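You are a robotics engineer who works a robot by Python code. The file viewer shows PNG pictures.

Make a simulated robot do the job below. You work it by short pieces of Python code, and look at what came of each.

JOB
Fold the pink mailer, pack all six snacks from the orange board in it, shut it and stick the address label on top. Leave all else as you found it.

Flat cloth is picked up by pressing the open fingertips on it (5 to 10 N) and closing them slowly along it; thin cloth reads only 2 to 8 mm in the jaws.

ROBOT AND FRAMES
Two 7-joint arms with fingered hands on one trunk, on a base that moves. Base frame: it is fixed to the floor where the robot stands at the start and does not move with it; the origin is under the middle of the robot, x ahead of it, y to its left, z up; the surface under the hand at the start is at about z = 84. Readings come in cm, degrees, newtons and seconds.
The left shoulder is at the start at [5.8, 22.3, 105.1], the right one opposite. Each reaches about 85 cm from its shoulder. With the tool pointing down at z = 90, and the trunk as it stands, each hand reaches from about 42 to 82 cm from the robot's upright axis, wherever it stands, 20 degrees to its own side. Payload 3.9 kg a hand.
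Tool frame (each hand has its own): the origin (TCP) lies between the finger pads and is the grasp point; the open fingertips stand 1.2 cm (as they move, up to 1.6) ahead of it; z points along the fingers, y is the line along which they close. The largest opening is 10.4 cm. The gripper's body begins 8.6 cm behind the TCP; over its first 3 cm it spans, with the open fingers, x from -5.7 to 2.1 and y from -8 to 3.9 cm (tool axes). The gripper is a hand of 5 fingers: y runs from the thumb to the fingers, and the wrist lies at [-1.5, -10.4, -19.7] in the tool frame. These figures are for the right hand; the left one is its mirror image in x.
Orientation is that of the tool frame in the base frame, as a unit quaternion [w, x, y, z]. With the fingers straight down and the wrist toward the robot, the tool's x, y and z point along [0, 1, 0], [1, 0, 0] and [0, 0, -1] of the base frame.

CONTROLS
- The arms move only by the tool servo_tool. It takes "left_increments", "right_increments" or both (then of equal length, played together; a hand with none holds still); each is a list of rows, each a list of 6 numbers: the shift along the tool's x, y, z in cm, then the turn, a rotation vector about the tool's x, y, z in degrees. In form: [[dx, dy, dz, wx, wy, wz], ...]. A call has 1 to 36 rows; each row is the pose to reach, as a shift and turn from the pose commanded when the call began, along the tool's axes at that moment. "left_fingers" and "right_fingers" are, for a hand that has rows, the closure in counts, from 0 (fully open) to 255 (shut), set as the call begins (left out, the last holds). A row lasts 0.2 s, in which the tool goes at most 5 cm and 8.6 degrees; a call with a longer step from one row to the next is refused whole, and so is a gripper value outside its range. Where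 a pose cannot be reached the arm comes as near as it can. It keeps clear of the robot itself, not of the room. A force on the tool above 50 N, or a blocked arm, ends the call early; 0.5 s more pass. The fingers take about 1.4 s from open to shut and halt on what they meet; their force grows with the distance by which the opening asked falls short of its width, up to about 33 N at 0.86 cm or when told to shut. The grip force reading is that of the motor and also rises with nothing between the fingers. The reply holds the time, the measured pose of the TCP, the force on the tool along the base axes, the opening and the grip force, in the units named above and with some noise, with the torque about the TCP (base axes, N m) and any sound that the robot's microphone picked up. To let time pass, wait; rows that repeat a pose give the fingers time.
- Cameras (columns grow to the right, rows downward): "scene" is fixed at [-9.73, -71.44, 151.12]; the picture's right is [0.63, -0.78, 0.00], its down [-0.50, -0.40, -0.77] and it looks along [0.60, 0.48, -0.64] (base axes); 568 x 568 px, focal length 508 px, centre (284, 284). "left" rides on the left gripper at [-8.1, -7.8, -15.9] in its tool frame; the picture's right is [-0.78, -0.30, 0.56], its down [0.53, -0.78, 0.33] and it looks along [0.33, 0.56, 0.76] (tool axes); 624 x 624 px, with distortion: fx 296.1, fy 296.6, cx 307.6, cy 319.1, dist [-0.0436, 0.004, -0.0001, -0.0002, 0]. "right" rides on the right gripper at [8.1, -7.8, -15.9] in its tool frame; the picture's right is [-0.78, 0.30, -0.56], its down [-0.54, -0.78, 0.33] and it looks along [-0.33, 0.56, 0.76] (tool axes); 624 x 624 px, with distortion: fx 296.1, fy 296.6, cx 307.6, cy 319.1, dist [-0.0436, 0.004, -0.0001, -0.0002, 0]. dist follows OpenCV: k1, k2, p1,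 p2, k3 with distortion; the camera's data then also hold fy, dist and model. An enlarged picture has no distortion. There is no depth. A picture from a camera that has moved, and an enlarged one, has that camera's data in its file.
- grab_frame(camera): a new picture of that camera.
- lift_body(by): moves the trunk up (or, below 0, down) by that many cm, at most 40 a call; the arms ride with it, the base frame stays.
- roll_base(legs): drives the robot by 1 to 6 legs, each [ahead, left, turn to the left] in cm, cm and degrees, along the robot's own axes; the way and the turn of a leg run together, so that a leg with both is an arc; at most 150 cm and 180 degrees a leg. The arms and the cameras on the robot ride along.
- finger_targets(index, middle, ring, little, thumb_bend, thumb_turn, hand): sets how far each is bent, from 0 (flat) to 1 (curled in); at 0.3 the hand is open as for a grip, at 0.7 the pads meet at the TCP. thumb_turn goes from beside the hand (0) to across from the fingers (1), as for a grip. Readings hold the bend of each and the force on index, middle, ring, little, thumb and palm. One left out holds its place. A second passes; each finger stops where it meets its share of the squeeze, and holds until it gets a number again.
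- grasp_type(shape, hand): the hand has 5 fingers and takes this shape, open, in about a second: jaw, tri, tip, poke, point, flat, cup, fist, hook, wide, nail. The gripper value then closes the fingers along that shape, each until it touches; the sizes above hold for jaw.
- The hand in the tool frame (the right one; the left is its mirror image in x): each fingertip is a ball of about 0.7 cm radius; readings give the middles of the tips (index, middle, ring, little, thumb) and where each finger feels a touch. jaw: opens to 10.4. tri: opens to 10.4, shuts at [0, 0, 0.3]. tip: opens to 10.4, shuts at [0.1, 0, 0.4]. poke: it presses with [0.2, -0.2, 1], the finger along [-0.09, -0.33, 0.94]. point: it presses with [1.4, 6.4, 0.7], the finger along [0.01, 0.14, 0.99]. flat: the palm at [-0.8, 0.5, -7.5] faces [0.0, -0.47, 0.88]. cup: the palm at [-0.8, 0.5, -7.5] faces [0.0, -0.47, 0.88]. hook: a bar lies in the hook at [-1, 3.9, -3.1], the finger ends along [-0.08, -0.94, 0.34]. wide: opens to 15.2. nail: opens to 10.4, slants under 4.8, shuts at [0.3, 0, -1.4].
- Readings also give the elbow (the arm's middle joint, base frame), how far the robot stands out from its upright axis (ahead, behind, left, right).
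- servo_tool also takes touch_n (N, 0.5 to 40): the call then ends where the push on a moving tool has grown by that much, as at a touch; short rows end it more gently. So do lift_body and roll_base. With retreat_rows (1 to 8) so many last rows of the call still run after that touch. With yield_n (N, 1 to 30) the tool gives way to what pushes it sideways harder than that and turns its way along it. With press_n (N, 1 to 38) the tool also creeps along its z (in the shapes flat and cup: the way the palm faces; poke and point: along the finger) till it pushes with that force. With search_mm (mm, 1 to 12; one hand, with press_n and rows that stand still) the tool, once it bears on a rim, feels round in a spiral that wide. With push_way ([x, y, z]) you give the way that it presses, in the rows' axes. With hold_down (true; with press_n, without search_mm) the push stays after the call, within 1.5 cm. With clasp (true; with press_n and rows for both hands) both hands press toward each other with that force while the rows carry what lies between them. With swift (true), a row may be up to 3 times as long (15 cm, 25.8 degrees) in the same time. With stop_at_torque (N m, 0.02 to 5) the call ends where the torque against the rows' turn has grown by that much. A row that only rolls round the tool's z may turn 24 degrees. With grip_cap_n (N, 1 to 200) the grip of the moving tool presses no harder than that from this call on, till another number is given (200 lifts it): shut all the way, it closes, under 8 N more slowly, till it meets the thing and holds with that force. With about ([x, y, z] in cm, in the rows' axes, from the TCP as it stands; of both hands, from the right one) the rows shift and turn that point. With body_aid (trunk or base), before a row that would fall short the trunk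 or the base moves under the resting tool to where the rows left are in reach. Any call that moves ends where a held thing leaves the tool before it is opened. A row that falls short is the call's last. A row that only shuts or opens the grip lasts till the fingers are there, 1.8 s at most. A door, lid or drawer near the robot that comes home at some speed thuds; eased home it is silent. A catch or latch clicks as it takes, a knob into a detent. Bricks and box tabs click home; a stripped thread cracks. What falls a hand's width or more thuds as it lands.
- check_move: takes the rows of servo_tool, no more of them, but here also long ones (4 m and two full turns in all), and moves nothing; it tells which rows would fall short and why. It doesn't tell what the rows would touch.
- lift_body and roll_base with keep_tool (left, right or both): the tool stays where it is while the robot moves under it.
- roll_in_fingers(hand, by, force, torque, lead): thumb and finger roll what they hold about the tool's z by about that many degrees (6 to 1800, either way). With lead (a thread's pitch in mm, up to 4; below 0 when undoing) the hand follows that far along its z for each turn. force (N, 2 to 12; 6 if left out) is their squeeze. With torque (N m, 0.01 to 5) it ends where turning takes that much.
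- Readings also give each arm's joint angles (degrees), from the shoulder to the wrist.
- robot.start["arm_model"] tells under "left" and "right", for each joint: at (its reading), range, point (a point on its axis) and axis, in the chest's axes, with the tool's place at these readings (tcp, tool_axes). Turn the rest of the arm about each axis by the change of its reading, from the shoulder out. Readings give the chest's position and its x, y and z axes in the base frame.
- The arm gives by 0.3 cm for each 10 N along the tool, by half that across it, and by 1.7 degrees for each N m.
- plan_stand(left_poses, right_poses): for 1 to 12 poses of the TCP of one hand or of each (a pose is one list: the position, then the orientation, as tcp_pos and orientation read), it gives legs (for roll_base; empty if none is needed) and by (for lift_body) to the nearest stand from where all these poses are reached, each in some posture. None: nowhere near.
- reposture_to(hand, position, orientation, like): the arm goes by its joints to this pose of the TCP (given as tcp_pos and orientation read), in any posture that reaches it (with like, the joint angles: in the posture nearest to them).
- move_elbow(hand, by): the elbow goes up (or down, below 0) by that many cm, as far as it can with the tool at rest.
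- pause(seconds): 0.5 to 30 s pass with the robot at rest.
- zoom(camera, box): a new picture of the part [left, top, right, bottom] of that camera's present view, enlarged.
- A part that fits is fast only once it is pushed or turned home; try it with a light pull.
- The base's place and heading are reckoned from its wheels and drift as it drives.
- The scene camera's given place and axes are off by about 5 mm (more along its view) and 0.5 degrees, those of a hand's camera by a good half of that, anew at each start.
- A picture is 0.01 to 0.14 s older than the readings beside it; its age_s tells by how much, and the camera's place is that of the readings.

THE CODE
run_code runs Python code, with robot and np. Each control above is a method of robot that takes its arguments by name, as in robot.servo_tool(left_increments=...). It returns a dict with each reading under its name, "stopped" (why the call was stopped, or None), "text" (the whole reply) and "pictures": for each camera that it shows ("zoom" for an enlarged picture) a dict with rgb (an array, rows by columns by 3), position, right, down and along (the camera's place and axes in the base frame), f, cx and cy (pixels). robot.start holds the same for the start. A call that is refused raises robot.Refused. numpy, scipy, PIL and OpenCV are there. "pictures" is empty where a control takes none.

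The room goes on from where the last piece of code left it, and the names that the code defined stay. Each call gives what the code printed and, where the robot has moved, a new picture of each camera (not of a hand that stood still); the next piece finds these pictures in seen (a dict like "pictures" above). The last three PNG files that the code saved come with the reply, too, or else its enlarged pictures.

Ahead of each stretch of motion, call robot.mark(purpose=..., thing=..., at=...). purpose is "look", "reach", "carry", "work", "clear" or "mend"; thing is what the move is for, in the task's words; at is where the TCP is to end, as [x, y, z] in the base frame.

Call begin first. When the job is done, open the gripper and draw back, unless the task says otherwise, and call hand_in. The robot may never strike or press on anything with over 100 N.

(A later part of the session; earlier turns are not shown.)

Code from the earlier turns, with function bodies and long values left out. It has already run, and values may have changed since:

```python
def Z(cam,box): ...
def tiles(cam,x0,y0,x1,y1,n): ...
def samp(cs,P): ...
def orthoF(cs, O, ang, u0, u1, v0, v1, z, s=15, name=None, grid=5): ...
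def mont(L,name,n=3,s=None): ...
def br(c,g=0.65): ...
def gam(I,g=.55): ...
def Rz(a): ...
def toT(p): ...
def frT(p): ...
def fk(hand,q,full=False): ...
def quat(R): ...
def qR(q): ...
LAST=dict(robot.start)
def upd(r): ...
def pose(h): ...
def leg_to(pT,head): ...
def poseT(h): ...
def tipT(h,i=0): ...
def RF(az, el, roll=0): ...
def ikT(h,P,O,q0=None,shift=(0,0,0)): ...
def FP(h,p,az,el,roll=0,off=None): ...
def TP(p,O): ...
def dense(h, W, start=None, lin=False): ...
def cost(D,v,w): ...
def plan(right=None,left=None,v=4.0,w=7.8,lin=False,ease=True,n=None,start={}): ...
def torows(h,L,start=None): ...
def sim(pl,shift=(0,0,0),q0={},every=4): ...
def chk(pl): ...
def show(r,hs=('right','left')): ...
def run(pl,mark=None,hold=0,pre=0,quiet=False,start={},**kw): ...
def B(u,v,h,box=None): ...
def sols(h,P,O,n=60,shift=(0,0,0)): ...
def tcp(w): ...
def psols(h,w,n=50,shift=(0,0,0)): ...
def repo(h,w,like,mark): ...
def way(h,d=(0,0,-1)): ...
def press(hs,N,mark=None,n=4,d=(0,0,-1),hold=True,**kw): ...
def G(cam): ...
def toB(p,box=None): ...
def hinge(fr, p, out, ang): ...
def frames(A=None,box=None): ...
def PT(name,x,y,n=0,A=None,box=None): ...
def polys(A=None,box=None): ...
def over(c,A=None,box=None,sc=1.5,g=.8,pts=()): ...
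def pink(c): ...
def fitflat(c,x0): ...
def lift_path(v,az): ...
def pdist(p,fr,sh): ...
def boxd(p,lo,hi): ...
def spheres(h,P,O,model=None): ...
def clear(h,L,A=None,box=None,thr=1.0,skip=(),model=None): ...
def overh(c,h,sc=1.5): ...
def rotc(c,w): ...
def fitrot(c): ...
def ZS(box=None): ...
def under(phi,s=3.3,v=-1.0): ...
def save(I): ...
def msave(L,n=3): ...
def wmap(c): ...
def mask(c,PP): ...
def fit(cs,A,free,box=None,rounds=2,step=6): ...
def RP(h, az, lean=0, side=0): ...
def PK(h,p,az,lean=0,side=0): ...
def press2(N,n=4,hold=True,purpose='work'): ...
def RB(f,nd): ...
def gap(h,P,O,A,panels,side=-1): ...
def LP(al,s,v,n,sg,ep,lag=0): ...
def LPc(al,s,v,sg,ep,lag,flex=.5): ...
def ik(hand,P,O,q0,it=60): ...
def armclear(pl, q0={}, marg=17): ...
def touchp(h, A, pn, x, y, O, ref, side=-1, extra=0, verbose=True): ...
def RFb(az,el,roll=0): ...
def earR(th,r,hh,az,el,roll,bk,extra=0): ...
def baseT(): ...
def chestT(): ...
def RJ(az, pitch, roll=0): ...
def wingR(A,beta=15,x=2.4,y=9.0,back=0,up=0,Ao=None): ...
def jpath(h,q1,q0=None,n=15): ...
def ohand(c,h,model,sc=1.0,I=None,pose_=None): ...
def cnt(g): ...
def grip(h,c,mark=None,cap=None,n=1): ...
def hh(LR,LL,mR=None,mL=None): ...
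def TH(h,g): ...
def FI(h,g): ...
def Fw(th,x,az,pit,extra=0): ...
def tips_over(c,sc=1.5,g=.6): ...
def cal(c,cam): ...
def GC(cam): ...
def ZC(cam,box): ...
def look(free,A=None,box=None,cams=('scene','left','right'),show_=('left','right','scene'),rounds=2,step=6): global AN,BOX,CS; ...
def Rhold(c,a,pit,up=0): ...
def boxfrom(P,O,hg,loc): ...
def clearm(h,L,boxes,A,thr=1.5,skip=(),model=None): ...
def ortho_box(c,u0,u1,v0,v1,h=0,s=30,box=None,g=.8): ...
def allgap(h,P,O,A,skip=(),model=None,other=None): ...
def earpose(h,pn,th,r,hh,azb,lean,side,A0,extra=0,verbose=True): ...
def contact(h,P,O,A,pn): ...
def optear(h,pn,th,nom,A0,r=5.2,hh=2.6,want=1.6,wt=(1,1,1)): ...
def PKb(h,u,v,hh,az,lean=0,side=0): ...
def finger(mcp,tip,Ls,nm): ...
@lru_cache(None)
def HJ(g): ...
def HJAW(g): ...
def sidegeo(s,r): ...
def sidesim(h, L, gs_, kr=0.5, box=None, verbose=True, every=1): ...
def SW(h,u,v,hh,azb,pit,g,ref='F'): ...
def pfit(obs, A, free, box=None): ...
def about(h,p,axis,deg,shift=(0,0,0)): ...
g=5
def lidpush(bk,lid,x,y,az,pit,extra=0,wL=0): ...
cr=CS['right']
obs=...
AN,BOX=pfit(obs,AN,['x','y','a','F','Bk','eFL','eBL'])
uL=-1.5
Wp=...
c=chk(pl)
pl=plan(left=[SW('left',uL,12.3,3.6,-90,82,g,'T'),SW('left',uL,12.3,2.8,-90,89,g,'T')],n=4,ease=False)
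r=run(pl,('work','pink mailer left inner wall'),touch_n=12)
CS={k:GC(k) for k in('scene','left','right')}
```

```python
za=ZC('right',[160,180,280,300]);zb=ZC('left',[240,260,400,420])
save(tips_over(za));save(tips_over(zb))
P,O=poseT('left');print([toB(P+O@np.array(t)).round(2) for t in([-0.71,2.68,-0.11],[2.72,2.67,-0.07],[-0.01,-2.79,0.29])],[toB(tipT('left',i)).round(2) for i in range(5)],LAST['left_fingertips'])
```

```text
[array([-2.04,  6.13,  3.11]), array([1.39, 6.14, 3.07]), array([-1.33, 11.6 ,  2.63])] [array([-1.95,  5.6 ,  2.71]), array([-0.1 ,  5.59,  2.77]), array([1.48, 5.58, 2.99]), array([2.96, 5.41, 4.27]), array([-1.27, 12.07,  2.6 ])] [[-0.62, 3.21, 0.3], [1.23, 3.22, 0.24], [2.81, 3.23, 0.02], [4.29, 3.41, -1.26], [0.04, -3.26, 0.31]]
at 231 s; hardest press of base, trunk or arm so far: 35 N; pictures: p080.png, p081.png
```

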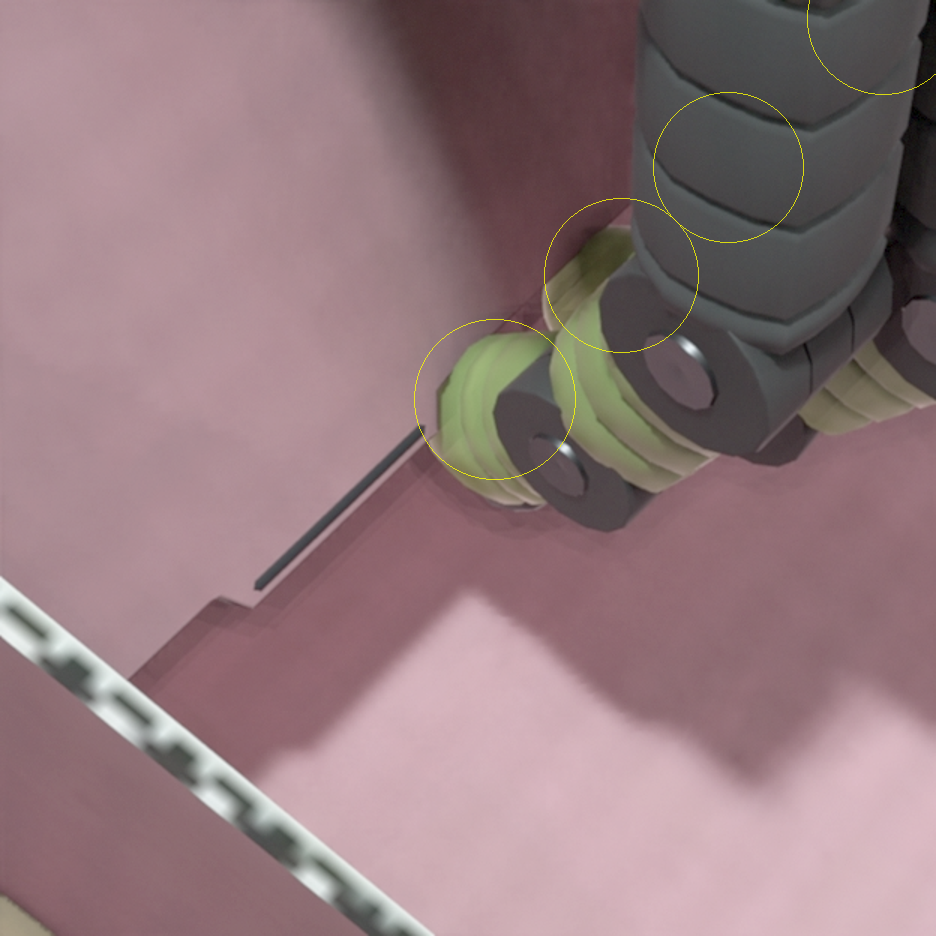

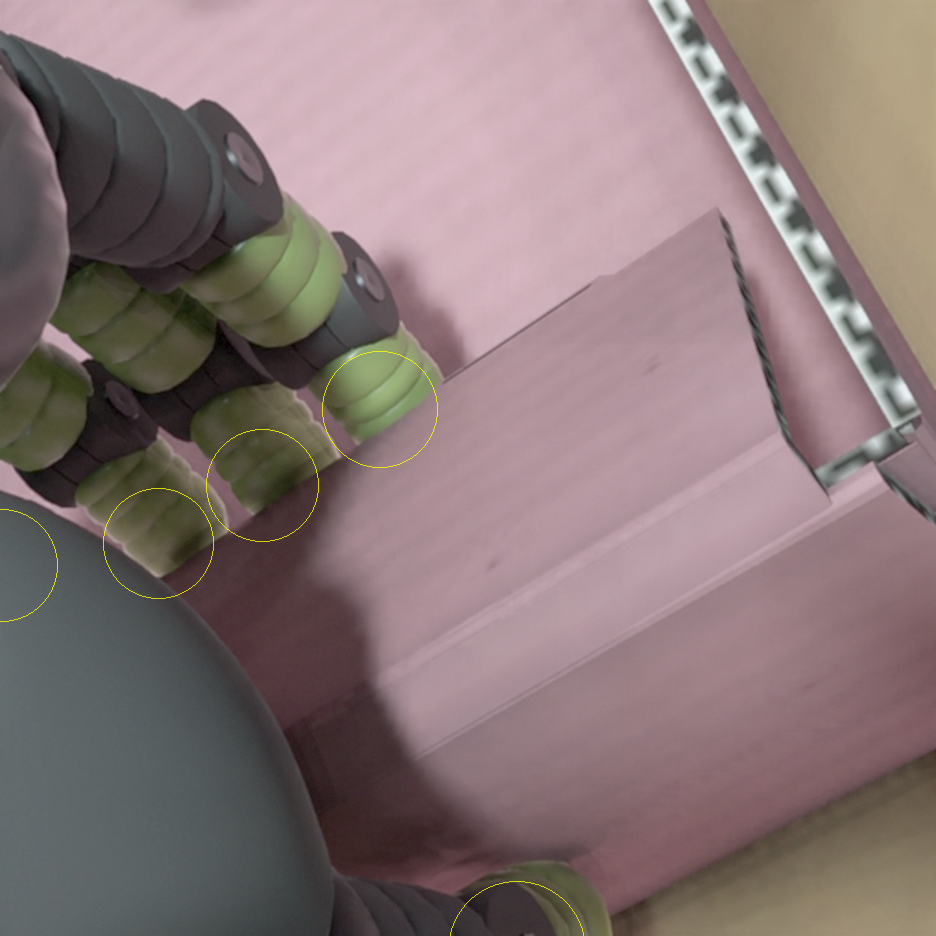

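```python
seq=[(2.8,89,6.0),(2.8,89,7.4),(3.0,85,8.4),(3.3,77,8.6),(3.6,69,8.6),(3.9,61,8.6),(4.1,54,8.6),(4.2,50,8.6)]
rowsL=[tcp(SW('left',uL,12.35,hh,-90,pit,gg,'T')) for hh,pit,gg in seq];pl={'left':rowsL};c=chk(pl)
for L_,(hh,pit,gg) in zip(rowsL,seq):print(toB(L_[0]+L_[1]@FI('left',gg)).round(1),end=' ')
hh([poseT('right')],rowsL,HJAW(0),HJAW(8.6)) if callable(hh) else None
```

```text
8 rows: every row is in reach
[-0.4  4.9  2.8] [-0.4  3.5  2.8] [-0.4  2.6  3.7] [-0.4  2.6  5.4] [-0.4  2.9  7.1] [-0.4  3.5  8.6] [-0.4  4.2  9.9] [-0.4  4.6 10.5]
at 231 s; hardest press of base, trunk or arm so far: 35 N; pictures: scene
```

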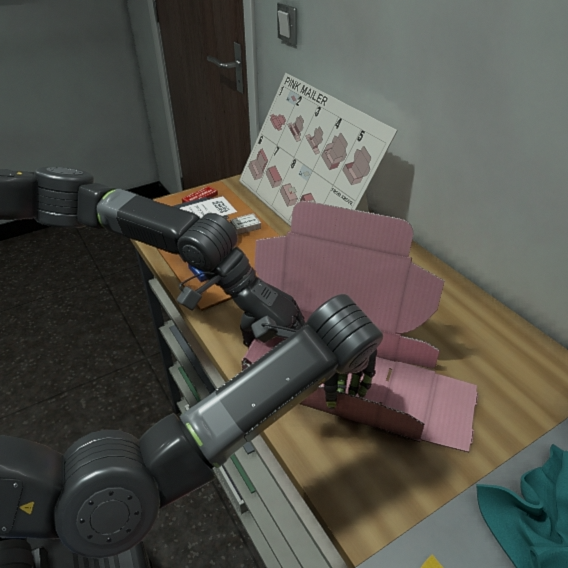

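```python
def handgap(LR,LL,mR=None,mL=None):
    n=max(len(LR),len(LL));best=(99,)
    for k in range(n):
        a=spheres('right',*LR[min(k,len(LR)-1)],mR);b=spheres('left',*LL[min(k,len(LL)-1)],mL)
        ca=np.array([x[1] for x in a]);cb=np.array([x[1] for x in b]);d=np.linalg.norm(ca[:,None]-cb[None],axis=2)-np.array([x[2] for x in a])[:,None]-np.array([x[2] for x in b])[None]
        i,j=np.unravel_index(d.argmin(),d.shape)
        if d[i,j]<best[0]:best=(round(float(d[i,j]),1),a[i][0],b[j][0],k)
    print('hand-hand gap',best);return best[0]
seq=[(2.8,89,6.0),(2.8,89,7.4),(3.0,85,8.3),(3.3,77,8.4),(3.6,69,8.4),(3.9,61,8.4),(4.1,55,8.4),(4.2,53,8.4)]
rowsL=[tcp(SW('left',uL,12.35,h_,-90,pit,gg,'T')) for h_,pit,gg in seq];pl={'left':rowsL}
if handgap([poseT('right')],rowsL,HJAW(0),HJAW(8.4))>1:
    r=run(pl,('mend','pink mailer left inner wall'),left_fingers=cnt(8.4));print(toT(r['right_force']),r['right_finger forces'],[toB(tipT('left',i)).round(1) for i in range(5)])
    look(['sL','rL','Bk'],dict(AN,sL=88,rL=88),show_=('right','left'),step=10)
```

```text
hand-hand gap (3.3, 'imcp', 'mpip', 2)
t 233.1 stopped: None []
left tcpT [ 42.26 -20.04  91.13] indexT [ 44.17 -23.54  93.65] F_T [-0.81  2.36 -3.1 ] ff [0.0, 0.0, 0.1, 0.5, 3.4, 0.0] gap 8.49 
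   q [52.7, 22.8, -64.8, 88.7, 28.0, -23.8, 27.0] elbowT [16.36 23.58 99.12]
  | left_touch: [-, -, -, [4.52, 3.05, -3.91], [0.03, -5.04, 0.34]]
  | right_touch: [[0.61, -0.61, 0.27], [-0.87, -0.77, 0.25], [-2.61, -1.12, -0.18], -, [0.09, -1.02, 0.06]]
  | left joints allow a turn about the tool's z of: [310.0, -60.0]
  | hardest press of base, trunk or arm so far: 35 N
  | stops so far: 1
[ 0.87 -1.29 10.2 ] [27.5, 1.5, 0.5, 0.0, 29.0, 0.1] [array([-2.3,  4.6,  9.5]), array([-0.7,  4.6,  9.5]), array([1. , 5.1, 9.6]), array([ 2.5,  5.7, 10.7]), array([-1.6, 13. ,  3.5])]
{'sL': np.float64(76.8), 'rL': np.float64(90.8), 'Bk': np.float64(88.4)} [ 48.74 -25.84  84.15] 37.0
at 233 s; hardest press of base, trunk or arm so far: 35 N; pictures: scene, left, p082.png, p083.png
```

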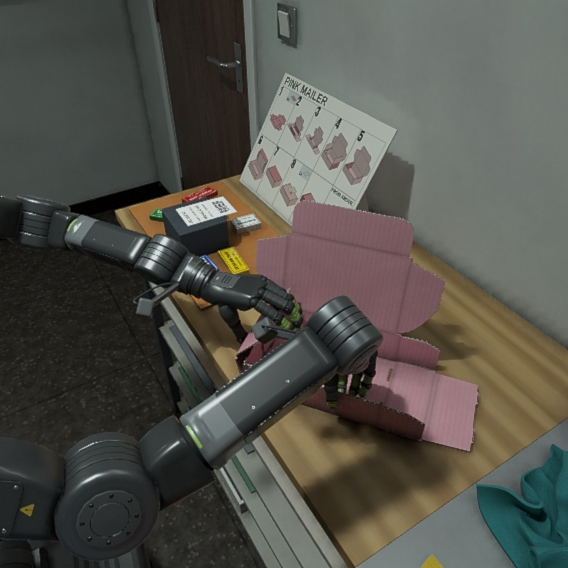

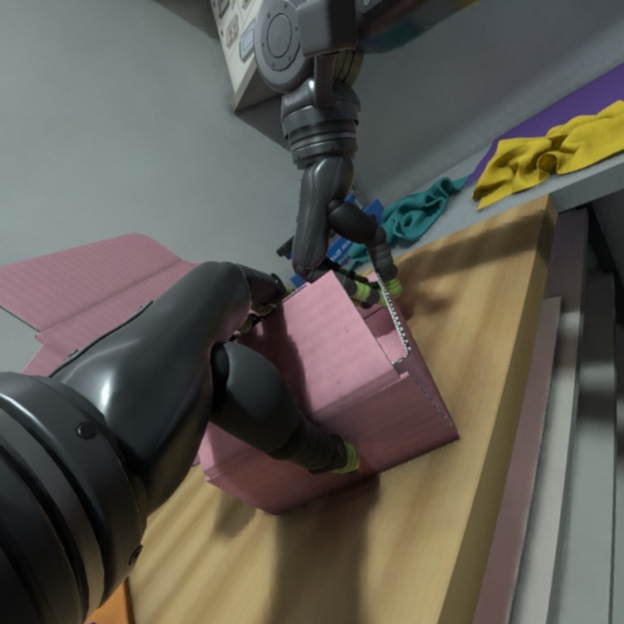

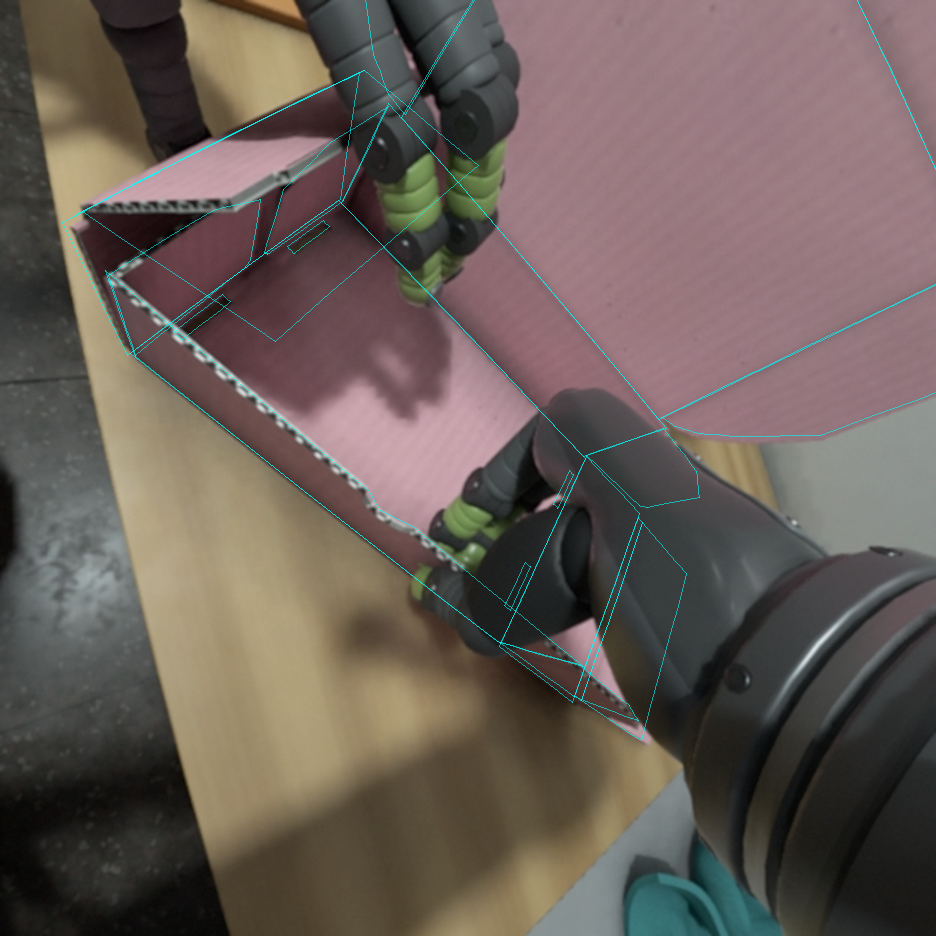

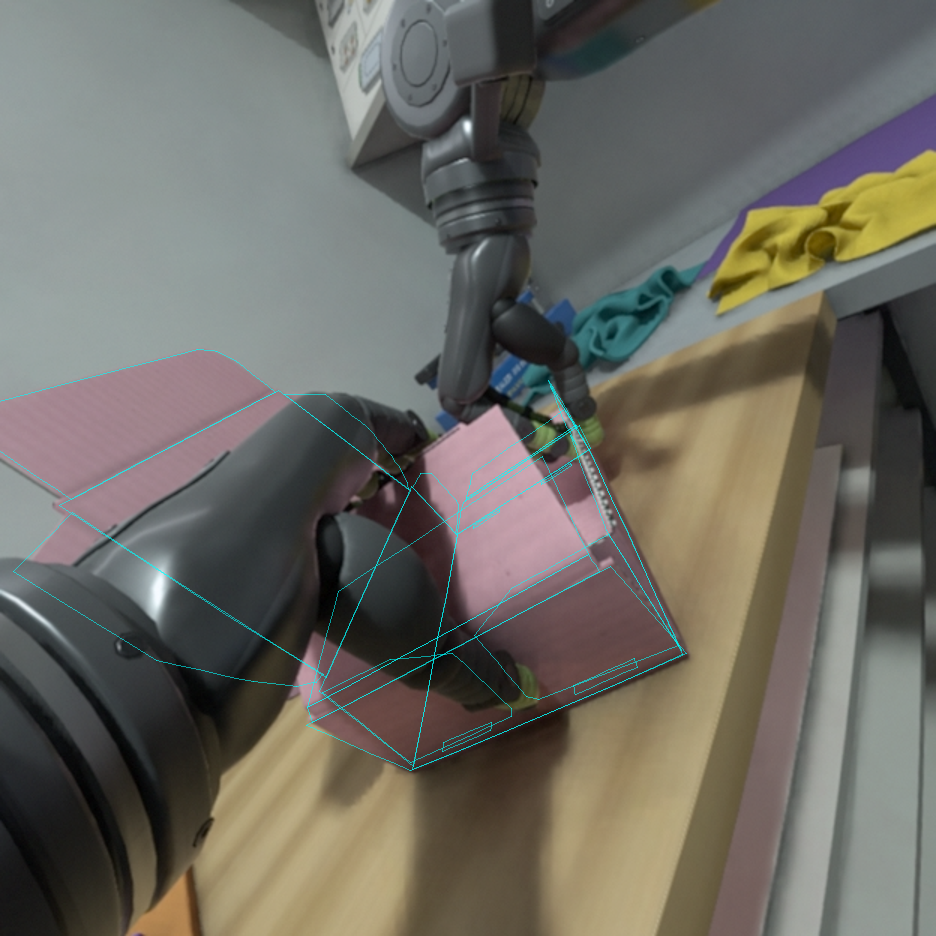

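```python
cr,cl=CS['right'],CS['left'];sgn=(1 if toB(PT('rL',6,6,0,AN))[0]<0 else -1)
obs=[(cr,(237,207),'rL',6.3,6.55*sgn),(cl,(500,407),'rL',6.3,6.55*sgn),(cr,(72,225),'sL',6.5,7.25*sgn),(cl,(612,566),'sL',6.5,7.25*sgn)]
AN,BOX=pfit(obs,dict(AN,rL=60),['sL','rL']);print(sidegeo(AN['sL'],AN['rL']),LAST['left_fingertips'],toB(poseT('left')[0]),toB(rowsL[-1][0]))
seq=[(4.3,45,8.4),(4.4,37,8.4),(4.5,29,8.4),(4.5,21,8.4)]
rowsA=[tcp(SW('left',uL,12.4,h_,-90,pit,gg,'T')) for h_,pit,gg in seq]
clear('left',rowsA,AN,thr=1.5,model=HJAW(8.4))
seq2=[(4.5,21,7),(4.5,23,5.4),(4.5,27,4),(4.5,34,4)]+[(4.5-.5*k/7,34+55*k/7,4) for k in range(1,8)]
rowsB=[tcp(SW('left',uL,12.25,h_,-90,pit,gg,'T')) for h_,pit,gg in seq2]
print([toB(L_[0]+L_[1]@FI('left',s_[2]))[1:].round(1) for L_,s_ in zip(rowsA+rowsB,seq+seq2)])
c=chk({'left':rowsA+rowsB});armclear({'left':rowsA+rowsB})
```

```text
{'sL': np.float64(78.3), 'rL': np.float64(54.5)} [ 48.74 -25.84  84.15] 37.0 res [-1.   1.  -2.9  0.9 -2.9  0.7 -2.4 -2.6]
(array([11.1,  0. ]), array([12.42,  6.36]), array([12.25,  6.96]), array([ 7.97, 11.58])) [[-0.55, 4.67, 0.37], [1.04, 4.65, 0.4], [2.75, 4.34, -0.02], [4.18, 4.48, -1.3], [0.01, -5.63, 0.11]] [-1.69  8.53  6.98] [-1.5   8.51  7.41]
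left clear<1.5: {'ttip/sL': (-0.5, 1), 'td/sL': (0.2, 0), 'ttip/eFL': (0.7, 0), 'tip2/sL': (0.7, 0), 'itip/rL': (0.7, 2), 'mtip/rL': (0.7, 2), 'rtip/rL': (0.9, 1), 'ltip/rL': (1.0, 0), 'idip/rL': (1.2, 0), 'imid/rL': (1.2, 0), 'tip2/rL': (1.2, 0), 'td/rL': (1.3, 0)}
[array([ 5.4, 11.1]), array([ 6.4, 12.2]), array([ 7.5, 13. ]), array([ 8.7, 13.6]), array([ 9.1, 12.3]), array([ 9.4, 10.7]), array([9.7, 9.3]), array([9.1, 8.9]), array([8.5, 8.4]), array([8. , 7.7]), array([7.6, 7.1]), array([7.3, 6.3]), array([7. , 5.6]), array([6.9, 4.8]), array([6.8, 3.9])]
15 rows: every row is in reach
left arm gap (2.8, 'table', 4, np.float64(1.0)) elbow z [96, 93, 91, 90, 90, 90, 90, 92, 94, 97, 100, 103, 106, 107, 109] q [ 77.  13. -83.  72.  64. -51.  17.] err 0.0
at 233 s; hardest press of base, trunk or arm so far: 35 N; pictures: scene
```

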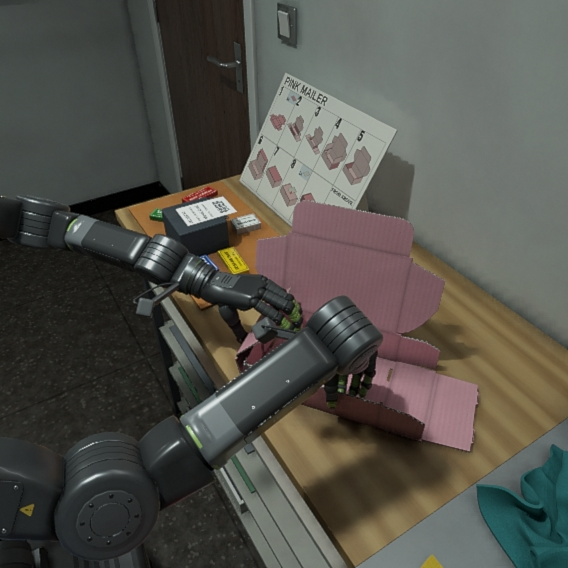

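```python
seq=[(5.3,50,8.4),(5.9,43,8.4),(6.0,35,8.4),(6.0,28,8.4)]
rowsA=[tcp(SW('left',uL,12.1,h_,-90,pit,gg,'T')) for h_,pit,gg in seq]
r=run({'left':rowsA},('mend','pink mailer left inner wall'));print(toT(r['right_force']),r['right_finger forces'],[toB(tipT('left',i)).round(1) for i in range(5)],r['left_fingertips'])
CS={k:GC(k) for k in('scene','left','right')};save(over(CS['right'],AN,BOX));save(over(CS['left'],AN,BOX))
```

```text
t 234.4 stopped: stopped in row 3 (left hand): the held thing left the tool; the commanded pose is now the measured one []
left tcpT [ 42.36 -19.86  93.58] indexT [ 44.32 -23.26  96.67] F_T [ 0.19  0.38 -0.3 ] ff [0.0, 0.0, 0.0, 0.0, 1.2, 0.0] gap 8.46 
   q [48.8, 23.0, -59.8, 91.6, 22.4, -21.3, 28.6] elbowT [15.57 23.94 97.57]
  | left_touch: [-, -, -, -, [0.03, -4.54, 0.75]]
  | right_touch: [[0.62, -0.63, 0.29], [-0.91, -0.82, 0.24], -, -, [0.04, -1.0, 0.14]]
  | left joints allow a turn about the tool's z of: [300.0, -50.0]
  | hardest press of base, trunk or arm so far: 35 N
  | stops so far: 1
  | stopped in row 3 (left hand): the held thing left the tool; the commanded pose is now the measured one
[ 2.45 -1.9   1.5 ] [26.2, 1.7, 0.0, 0.0, 27.5, 0.0] [array([-2. ,  4.7, 12.5]), array([-0.3,  4.8, 12.4]), array([ 1.3,  5. , 12.7]), array([ 2.8,  6. , 14.1]), array([-1.5, 12.2,  5.7])] [[-0.52, 4.95, 0.39], [1.15, 4.82, 0.43], [2.81, 4.91, 0.11], [4.3, 5.13, -1.65], [0.02, -5.15, 0.29]]
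at 234 s; hardest press of base, trunk or arm so far: 35 N; pictures: scene, left, p084.png, p085.png
```

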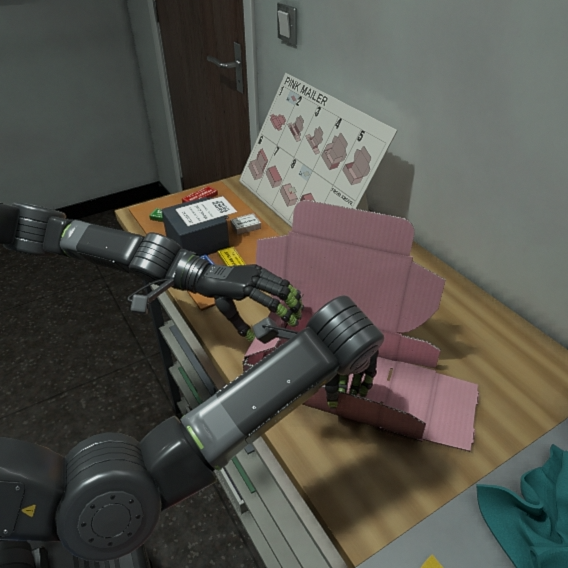

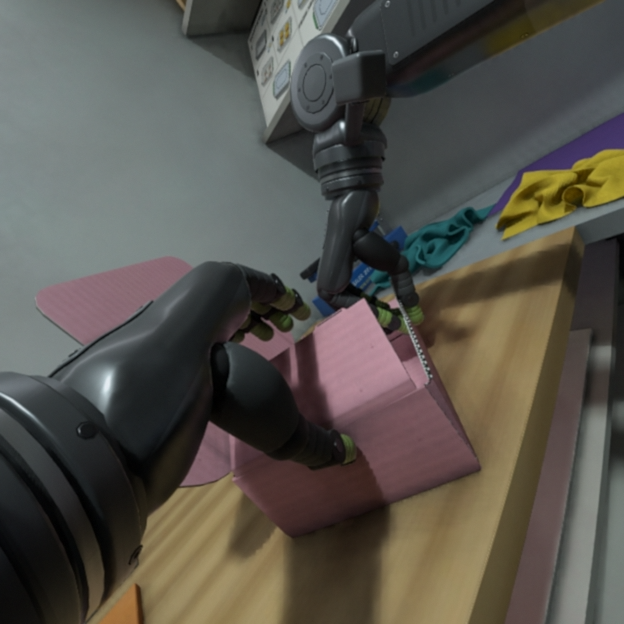

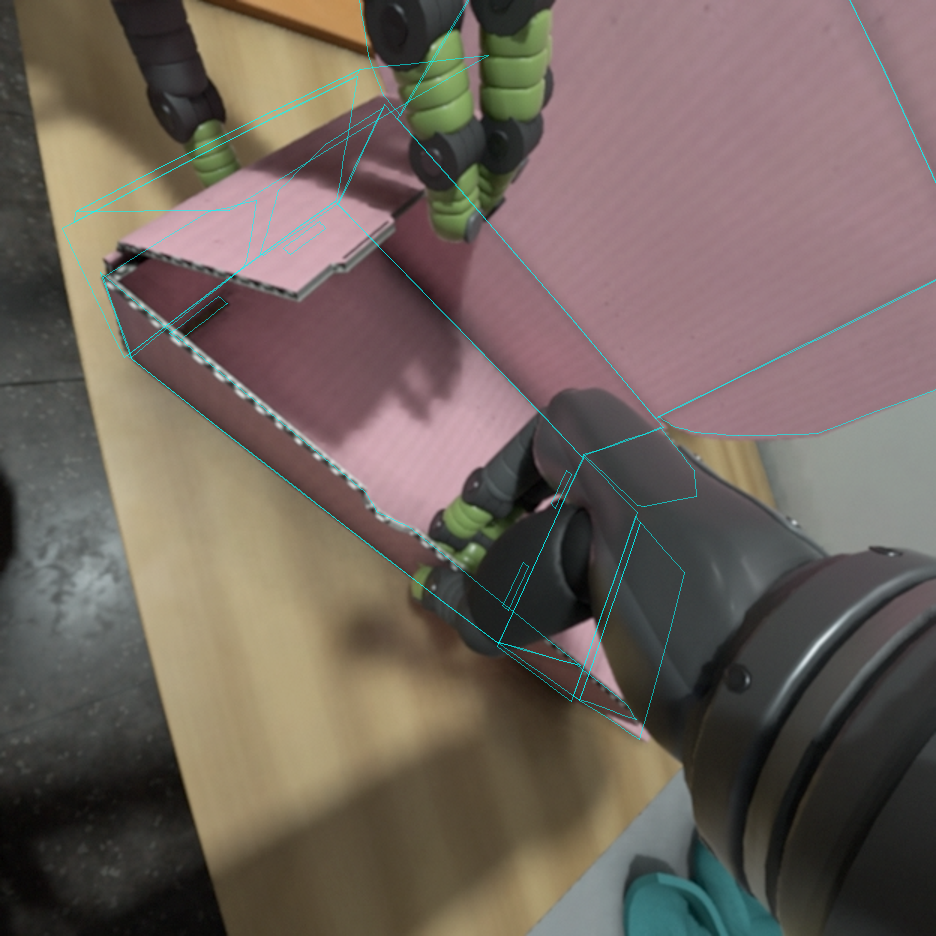

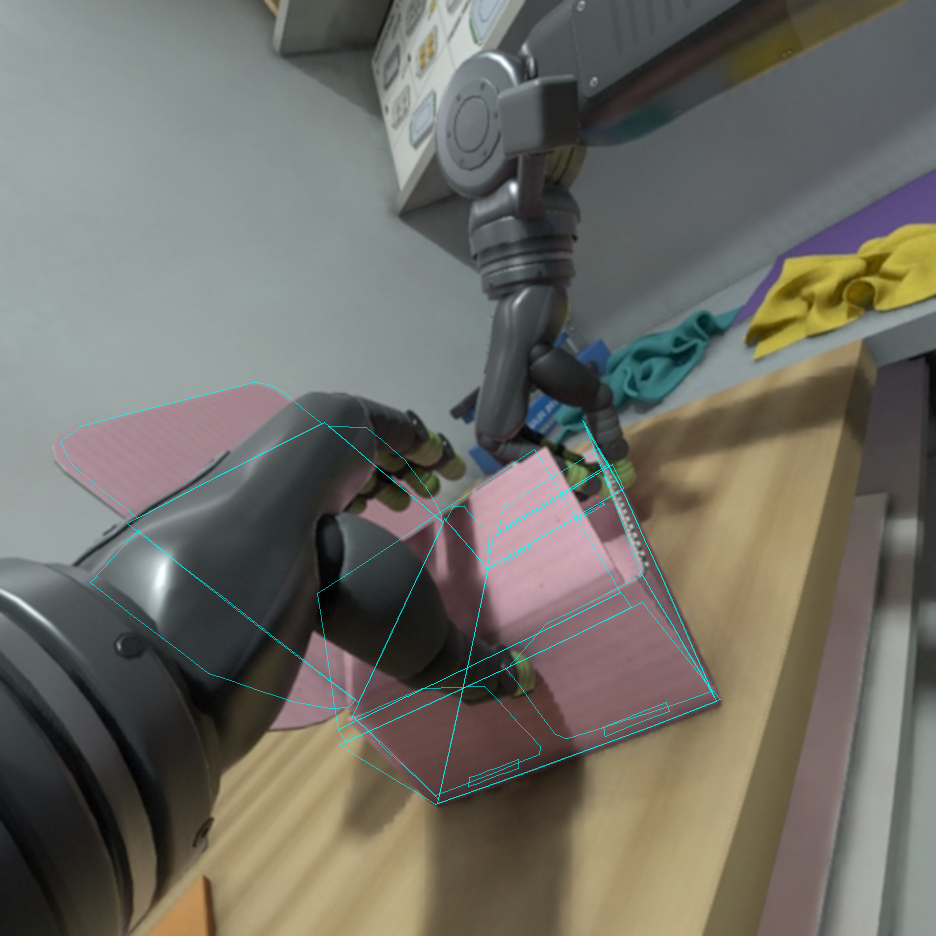

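```python
r=press(('right',),12,('work','pink mailer'),n=3)
cr,cl=GC('right'),GC('left')
obs=[(cr,(298,297),'rL',6.3,6.55*sgn),(cl,(545,448),'rL',6.3,6.55*sgn),(cr,(106,260),'sL',6.5,7.25*sgn),(cl,(642,575),'sL',6.5,7.25*sgn),(cr,(130,355),'floor',-7.1,11.1),(cl,(438,803),'floor',7.2,11.25),(cl,(719,699),'floor',-7.2,11.25)]
AN,BOX=pfit(obs,dict(AN,rL=55,sL=90),['sL','rL','x','y','a']);print(sidegeo(AN['sL'],AN['rL']))
seq2=[(5.7,40,8.4),(5.6,32,8.4),(5.4,27,8.4)]
rowsA=[tcp(SW('left',uL,12.15,h_,-90,pit,gg,'T')) for h_,pit,gg in seq2]
seq3=[(5.1,27,7),(4.9,28,5.4),(4.7,31,4),(4.6,37,4)]+[(4.6-.6*k/7,37+52*k/7,4) for k in range(1,8)]
rowsB=[tcp(SW('left',uL,12.2,h_,-90,pit,gg,'T')) for h_,pit,gg in seq3]
print([toB(L_[0]+L_[1]@FI('left',s_[2]))[1:].round(1) for L_,s_ in zip(rowsA+rowsB,seq2+seq3)]);c=chk({'left':rowsA+rowsB})
```

```text
t 235.5 stopped: None []
right tcpT [ 45.69 -32.83  88.04] indexT [ 45.07 -32.64  87.88] F_T [-1.36 -0.36 10.5 ] ff [26.8, 1.6, 0.0, 0.0, 28.7, 0.1] gap 0.01 
   q [59.6, 13.3, -22.0, 53.4, 45.3, -84.0, -41.7] elbowT [ 11.64 -38.75 102.34]
  | left_mean force: [-0.7, 1.27, 0.01]
  | left_touch: [-, -, -, -, [0.01, -4.52, 0.74]]
  | right_mean force: [-0.42, -0.57, 8.41]
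  | right_touch: [[0.56, -0.66, 0.4], [-0.91, -0.79, 0.21], -, -, [-0.05, -0.93, 0.07]]
  | right joints allow a turn about the tool's z of: [110.0, -20.0]
  | hardest press of base, trunk or arm so far: 35 N
  | stops so far: 1
{'sL': np.float64(88.9), 'rL': np.float64(52.1)} [ 48.85 -26.14  84.15] 36.9 res [ 0.   0.6 -0.9 -1.5 -3.1  2.  -6.1  1.3 -1.1  3.1 -1.5  0.  -0.1  1.1]
(array([11.1,  0. ]), array([11.22,  6.5 ]), array([10.96,  7.06]), array([ 6.07, 11.03]))
[array([ 5.7, 13.1]), array([ 6.8, 13.8]), array([ 7.6, 14.1]), array([ 8.2, 12.5]), array([ 8.9, 10.9]), array([9.3, 9.3]), array([8.8, 8.8]), array([8.3, 8.3]), array([7.8, 7.7]), array([7.5, 7. ]), array([7.2, 6.3]), array([6.9, 5.5]), array([6.8, 4.7]), array([6.8, 3.9])]
14 rows: every row is in reach
at 236 s; hardest press of base, trunk or arm so far: 35 N; pictures: scene
```

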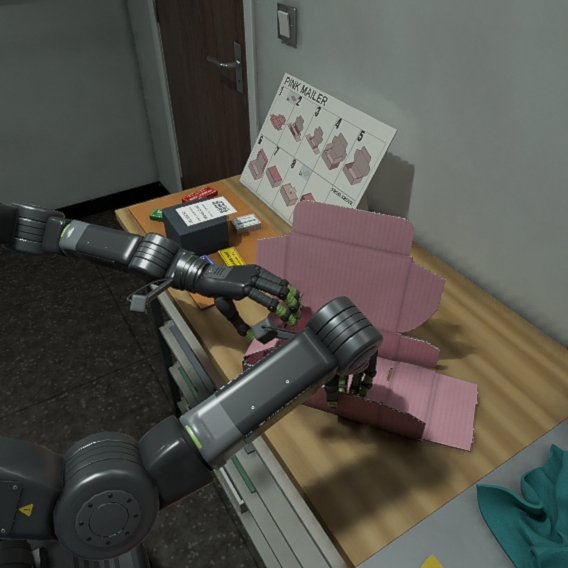

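```python
BOX={'c':np.array([48.82,-26.0,84.15]),'a':36.9}
rowsA=[tcp(SW('left',uL,12.15,h_,-90,pit,8.4,'T')) for h_,pit in((5.7,40),(5.5,33))]
r=run({'left':rowsA},('work','pink mailer left inner wall'),quiet=True)
if not r['stopped']:
    rowsB=[tcp(SW('left',uL,12.2,h_,-90,pit,gg,'T')) for h_,pit,gg in((5.3,33,7.2),(5.1,34,5.8),(5.0,36,4.6),(4.9,38,4.3))]
    r=run({'left':rowsB},left_fingers=cnt(4))
print(toT(r['right_force']),r['right_finger forces'],[toB(tipT('left',i)).round(1) for i in range(5)],r['left_fingertips'])
CS={k:GC(k) for k in('scene','left','right')};save(over(CS['right'],dict(AN,rL=68),BOX))
```

```text
t 237.8 stopped: None []
left tcpT [ 41.33 -18.6   91.39] indexT [ 41.88 -20.38  93.21] F_T [-1.09  1.   -0.2 ] ff [0.0, 0.1, 0.0, 0.0, 1.7, 0.0] gap 5.45 
   q [37.9, 22.5, -53.4, 89.8, 14.3, -6.9, 26.8] elbowT [11.27 24.45 93.65]
  | left_touch: [-, -, -, -, [0.03, -3.66, 0.76]]
  | right_touch: [[0.56, -0.63, 0.25], [-0.9, -0.74, 0.31], [-2.53, -1.13, -0.08], -, [0.04, -0.99, 0.16]]
  | left joints allow a turn about the tool's z of: [290.0, -40.0]
  | hardest press of base, trunk or arm so far: 35 N
  | stops so far: 1
[ 0.05 -1.68 11.7 ] [26.9, 0.9, 0.5, 0.0, 28.2, 0.0] [array([-2.2,  8.7,  9.1]), array([-0.4,  8.5,  9.2]), array([1.3, 8.9, 9.1]), array([2.5, 9.8, 9.9]), array([-1.5, 12.7,  3.7])] [[-0.63, 2.51, 0.28], [1.11, 2.75, 0.28], [2.84, 2.41, 0.06], [4.09, 2.45, -1.15], [0.04, -4.19, 0.36]]
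at 239 s; hardest press of base, trunk or arm so far: 35 N; pictures: scene, left, p086.png
```

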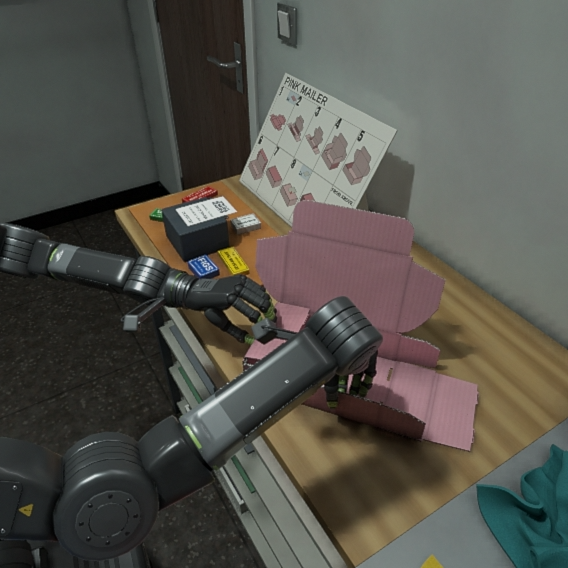

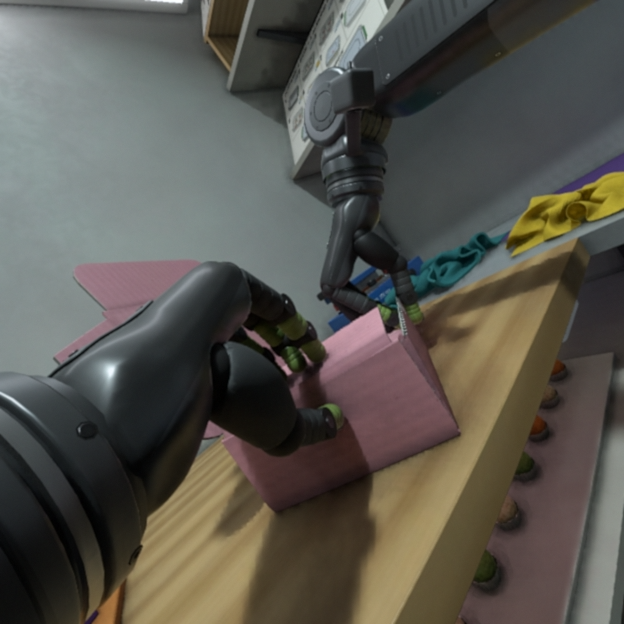

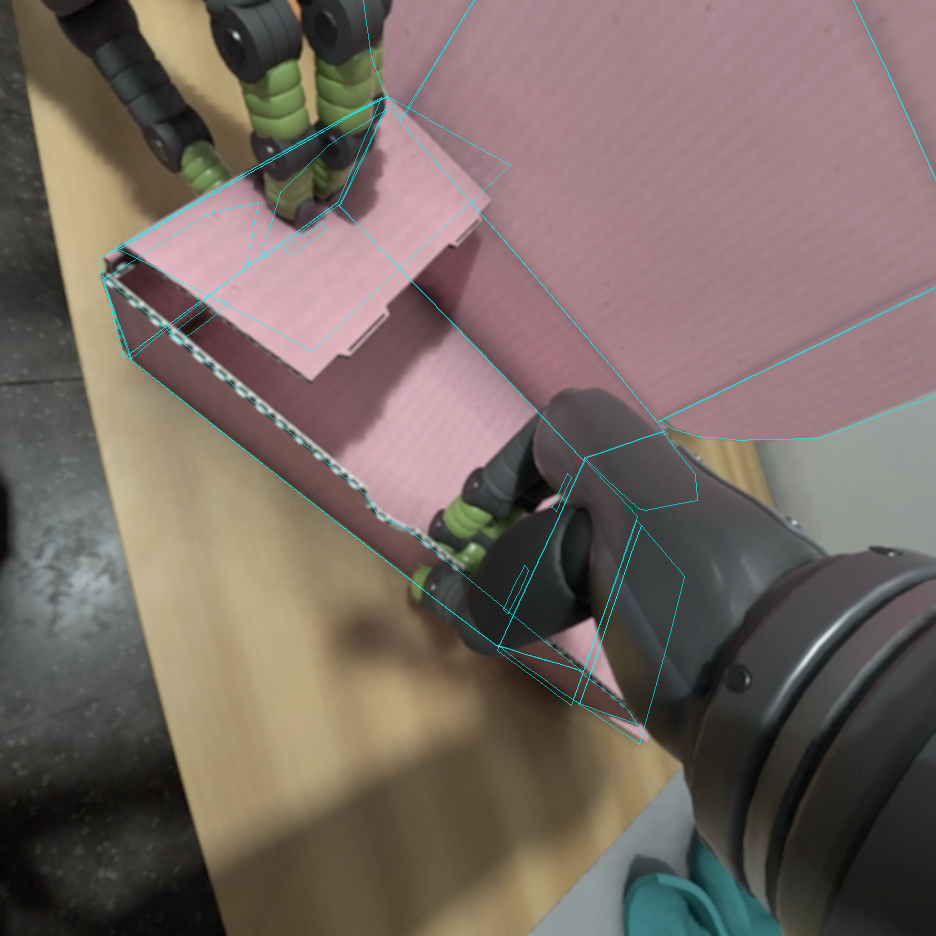

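```python
r=robot.grab_frame(camera='left');print([k for k in r]);print(r['text'][:1500])
```

```text
['stopped', 'text', 'taken', 'pictures']
taken
at 239 s; hardest press of base, trunk or arm so far: 35 N; pictures: none, as the robot has not moved
```

```python
r=robot.check_move(left_increments=[[0]*6]);print([k for k in r]);print(r['text'][:800])
save(tips_over(ZC('left',[240,270,400,470])))
```

```text
['stopped', 'text', 'every row is in reach', 'left fingertips at the last pose, as now bent (base frame)', 'pictures']
every row is in reach
left fingertips at the last pose, as now bent (base frame): [[32.8, -32.1, 92.2], [34.5, -31.7, 92.2], [36.0, -30.7, 92.2], [37.0, -29.4, 93.1], [32.6, -29.4, 88.8]]
at 239 s; hardest press of base, trunk or arm so far: 35 N; pictures: scene, p087.png
```

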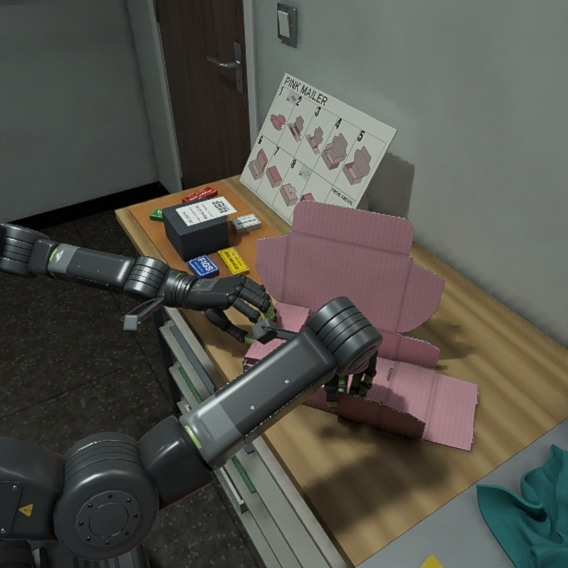

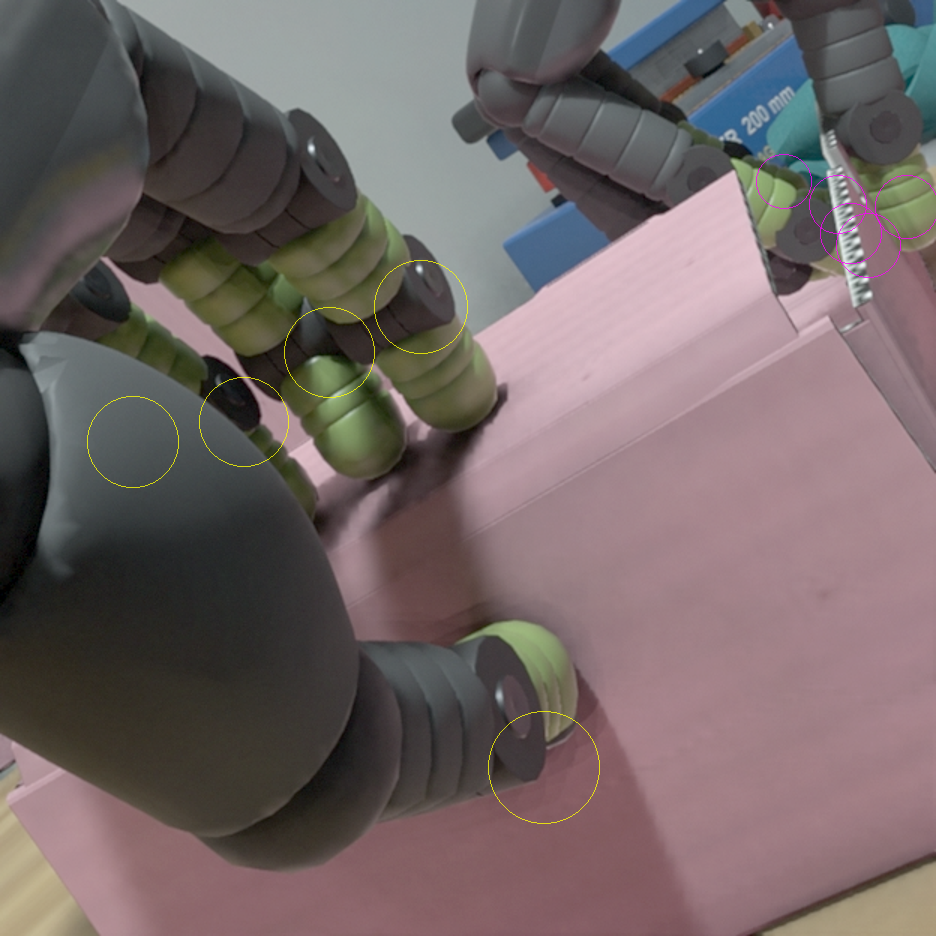

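```python
def tipsnow(h):
    r=robot.check_move(**{h+'_increments':[[0]*6]});k=[k for k in r if 'fingertips' in k and h in k][0]
    P,O=poseT(h);return np.array([O.T@(toT(p)-P) for p in r[k]])
tn=tipsnow('left');print(tn.round(2));P,O=poseT('left');print([toB(P+O@t).round(1) for t in tn])
tho=tn[4]
def SWt(h,u,v,h_,azb,pit,off):
    sg=1 if h=='left' else -1
    return (B(u,sg*v,h_),RJ(sg*azb+BOX['a'],pit),np.array(off))
pl=plan(left=[SWt('left',uL,12.15,4.6,-90,55,tho),SWt('left',uL,12.15,4.2,-90,74,tho),SWt('left',uL,12.15,3.2,-90,90,tho)],n=9)
print([toB(p+o@tn[1])[1:].round(1) for p,o in pl['left']]);c=chk(pl)
if 'every row' in c['text']:
    r=run(pl,('work','pink mailer left inner wall'),touch_n=15);print(toT(r['right_force']),r['right_finger forces'],[toB(tipT('left',i)).round(1) for i in range(5)],r['left_fingertips'])
    CS={k:GC(k) for k in('scene','left','right')};save(over(CS['right'],dict(AN,rL=155),BOX))
```

```text
[[-0.54  1.21  0.25]
 [ 1.2   1.31  0.37]
 [ 2.94  1.01 -0.02]
 [ 4.29  1.16 -1.3 ]
 [ 0.11 -3.08  0.24]]
[array([-2.1,  9.5,  8. ]), array([-0.3,  9.3,  8. ]), array([1.4, 9.8, 8. ]), array([ 2.7, 10.8,  8.9]), array([-1.4, 12.1,  4.6])]
[array([9.1, 7.8]), array([8.8, 7.4]), array([8.5, 7. ]), array([8.2, 6.4]), array([8. , 5.8]), array([7.9, 5.1]), array([7.8, 4.2]), array([7.8, 3.5]), array([7.8, 3.1])]
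9 rows: every row is in reach
t 241.7 stopped: None []
left tcpT [ 42.17 -19.73  87.73] indexT [ 42.46 -21.1   87.3 ] F_T [0.91 0.74 2.7 ] ff [0.1, 0.7, 0.8, 0.0, 1.8, 0.0] gap 2.4 
   q [72.9, 10.7, -77.6, 68.9, 61.4, -55.0, 13.3] elbowT [ 22.2   15.65 107.81]
  | left_touch: [-, [1.13, 0.72, 0.75], [2.86, 0.48, 0.3], -, [0.02, -2.59, 0.24]]
  | right_touch: [[0.6, -0.6, 0.28], [-0.88, -0.79, 0.31], [-2.53, -1.14, -0.04], -, [-0.04, -1.03, 0.14]]
  | left joints allow a turn about the tool's z of: [50.0, -100.0]
  | hardest press of base, trunk or arm so far: 35 N
  | stops so far: 1
[ 0.11 -1.55 12.7 ] [26.6, 1.2, 0.4, 0.0, 28.3, 0.0] [array([-2.1,  7.7,  3.2]), array([-0.4,  7.7,  3.1]), array([1.2, 8. , 3.6]), array([2.7, 8. , 4.8]), array([-1.5, 12.4,  3.3])] [[-0.59, 1.28, 0.42], [1.16, 1.31, 0.47], [2.8, 0.98, -0.03], [4.21, 0.98, -1.18], [0.01, -3.35, 0.31]]
at 242 s; hardest press of base, trunk or arm so far: 35 N; pictures: scene, left, p088.png
```

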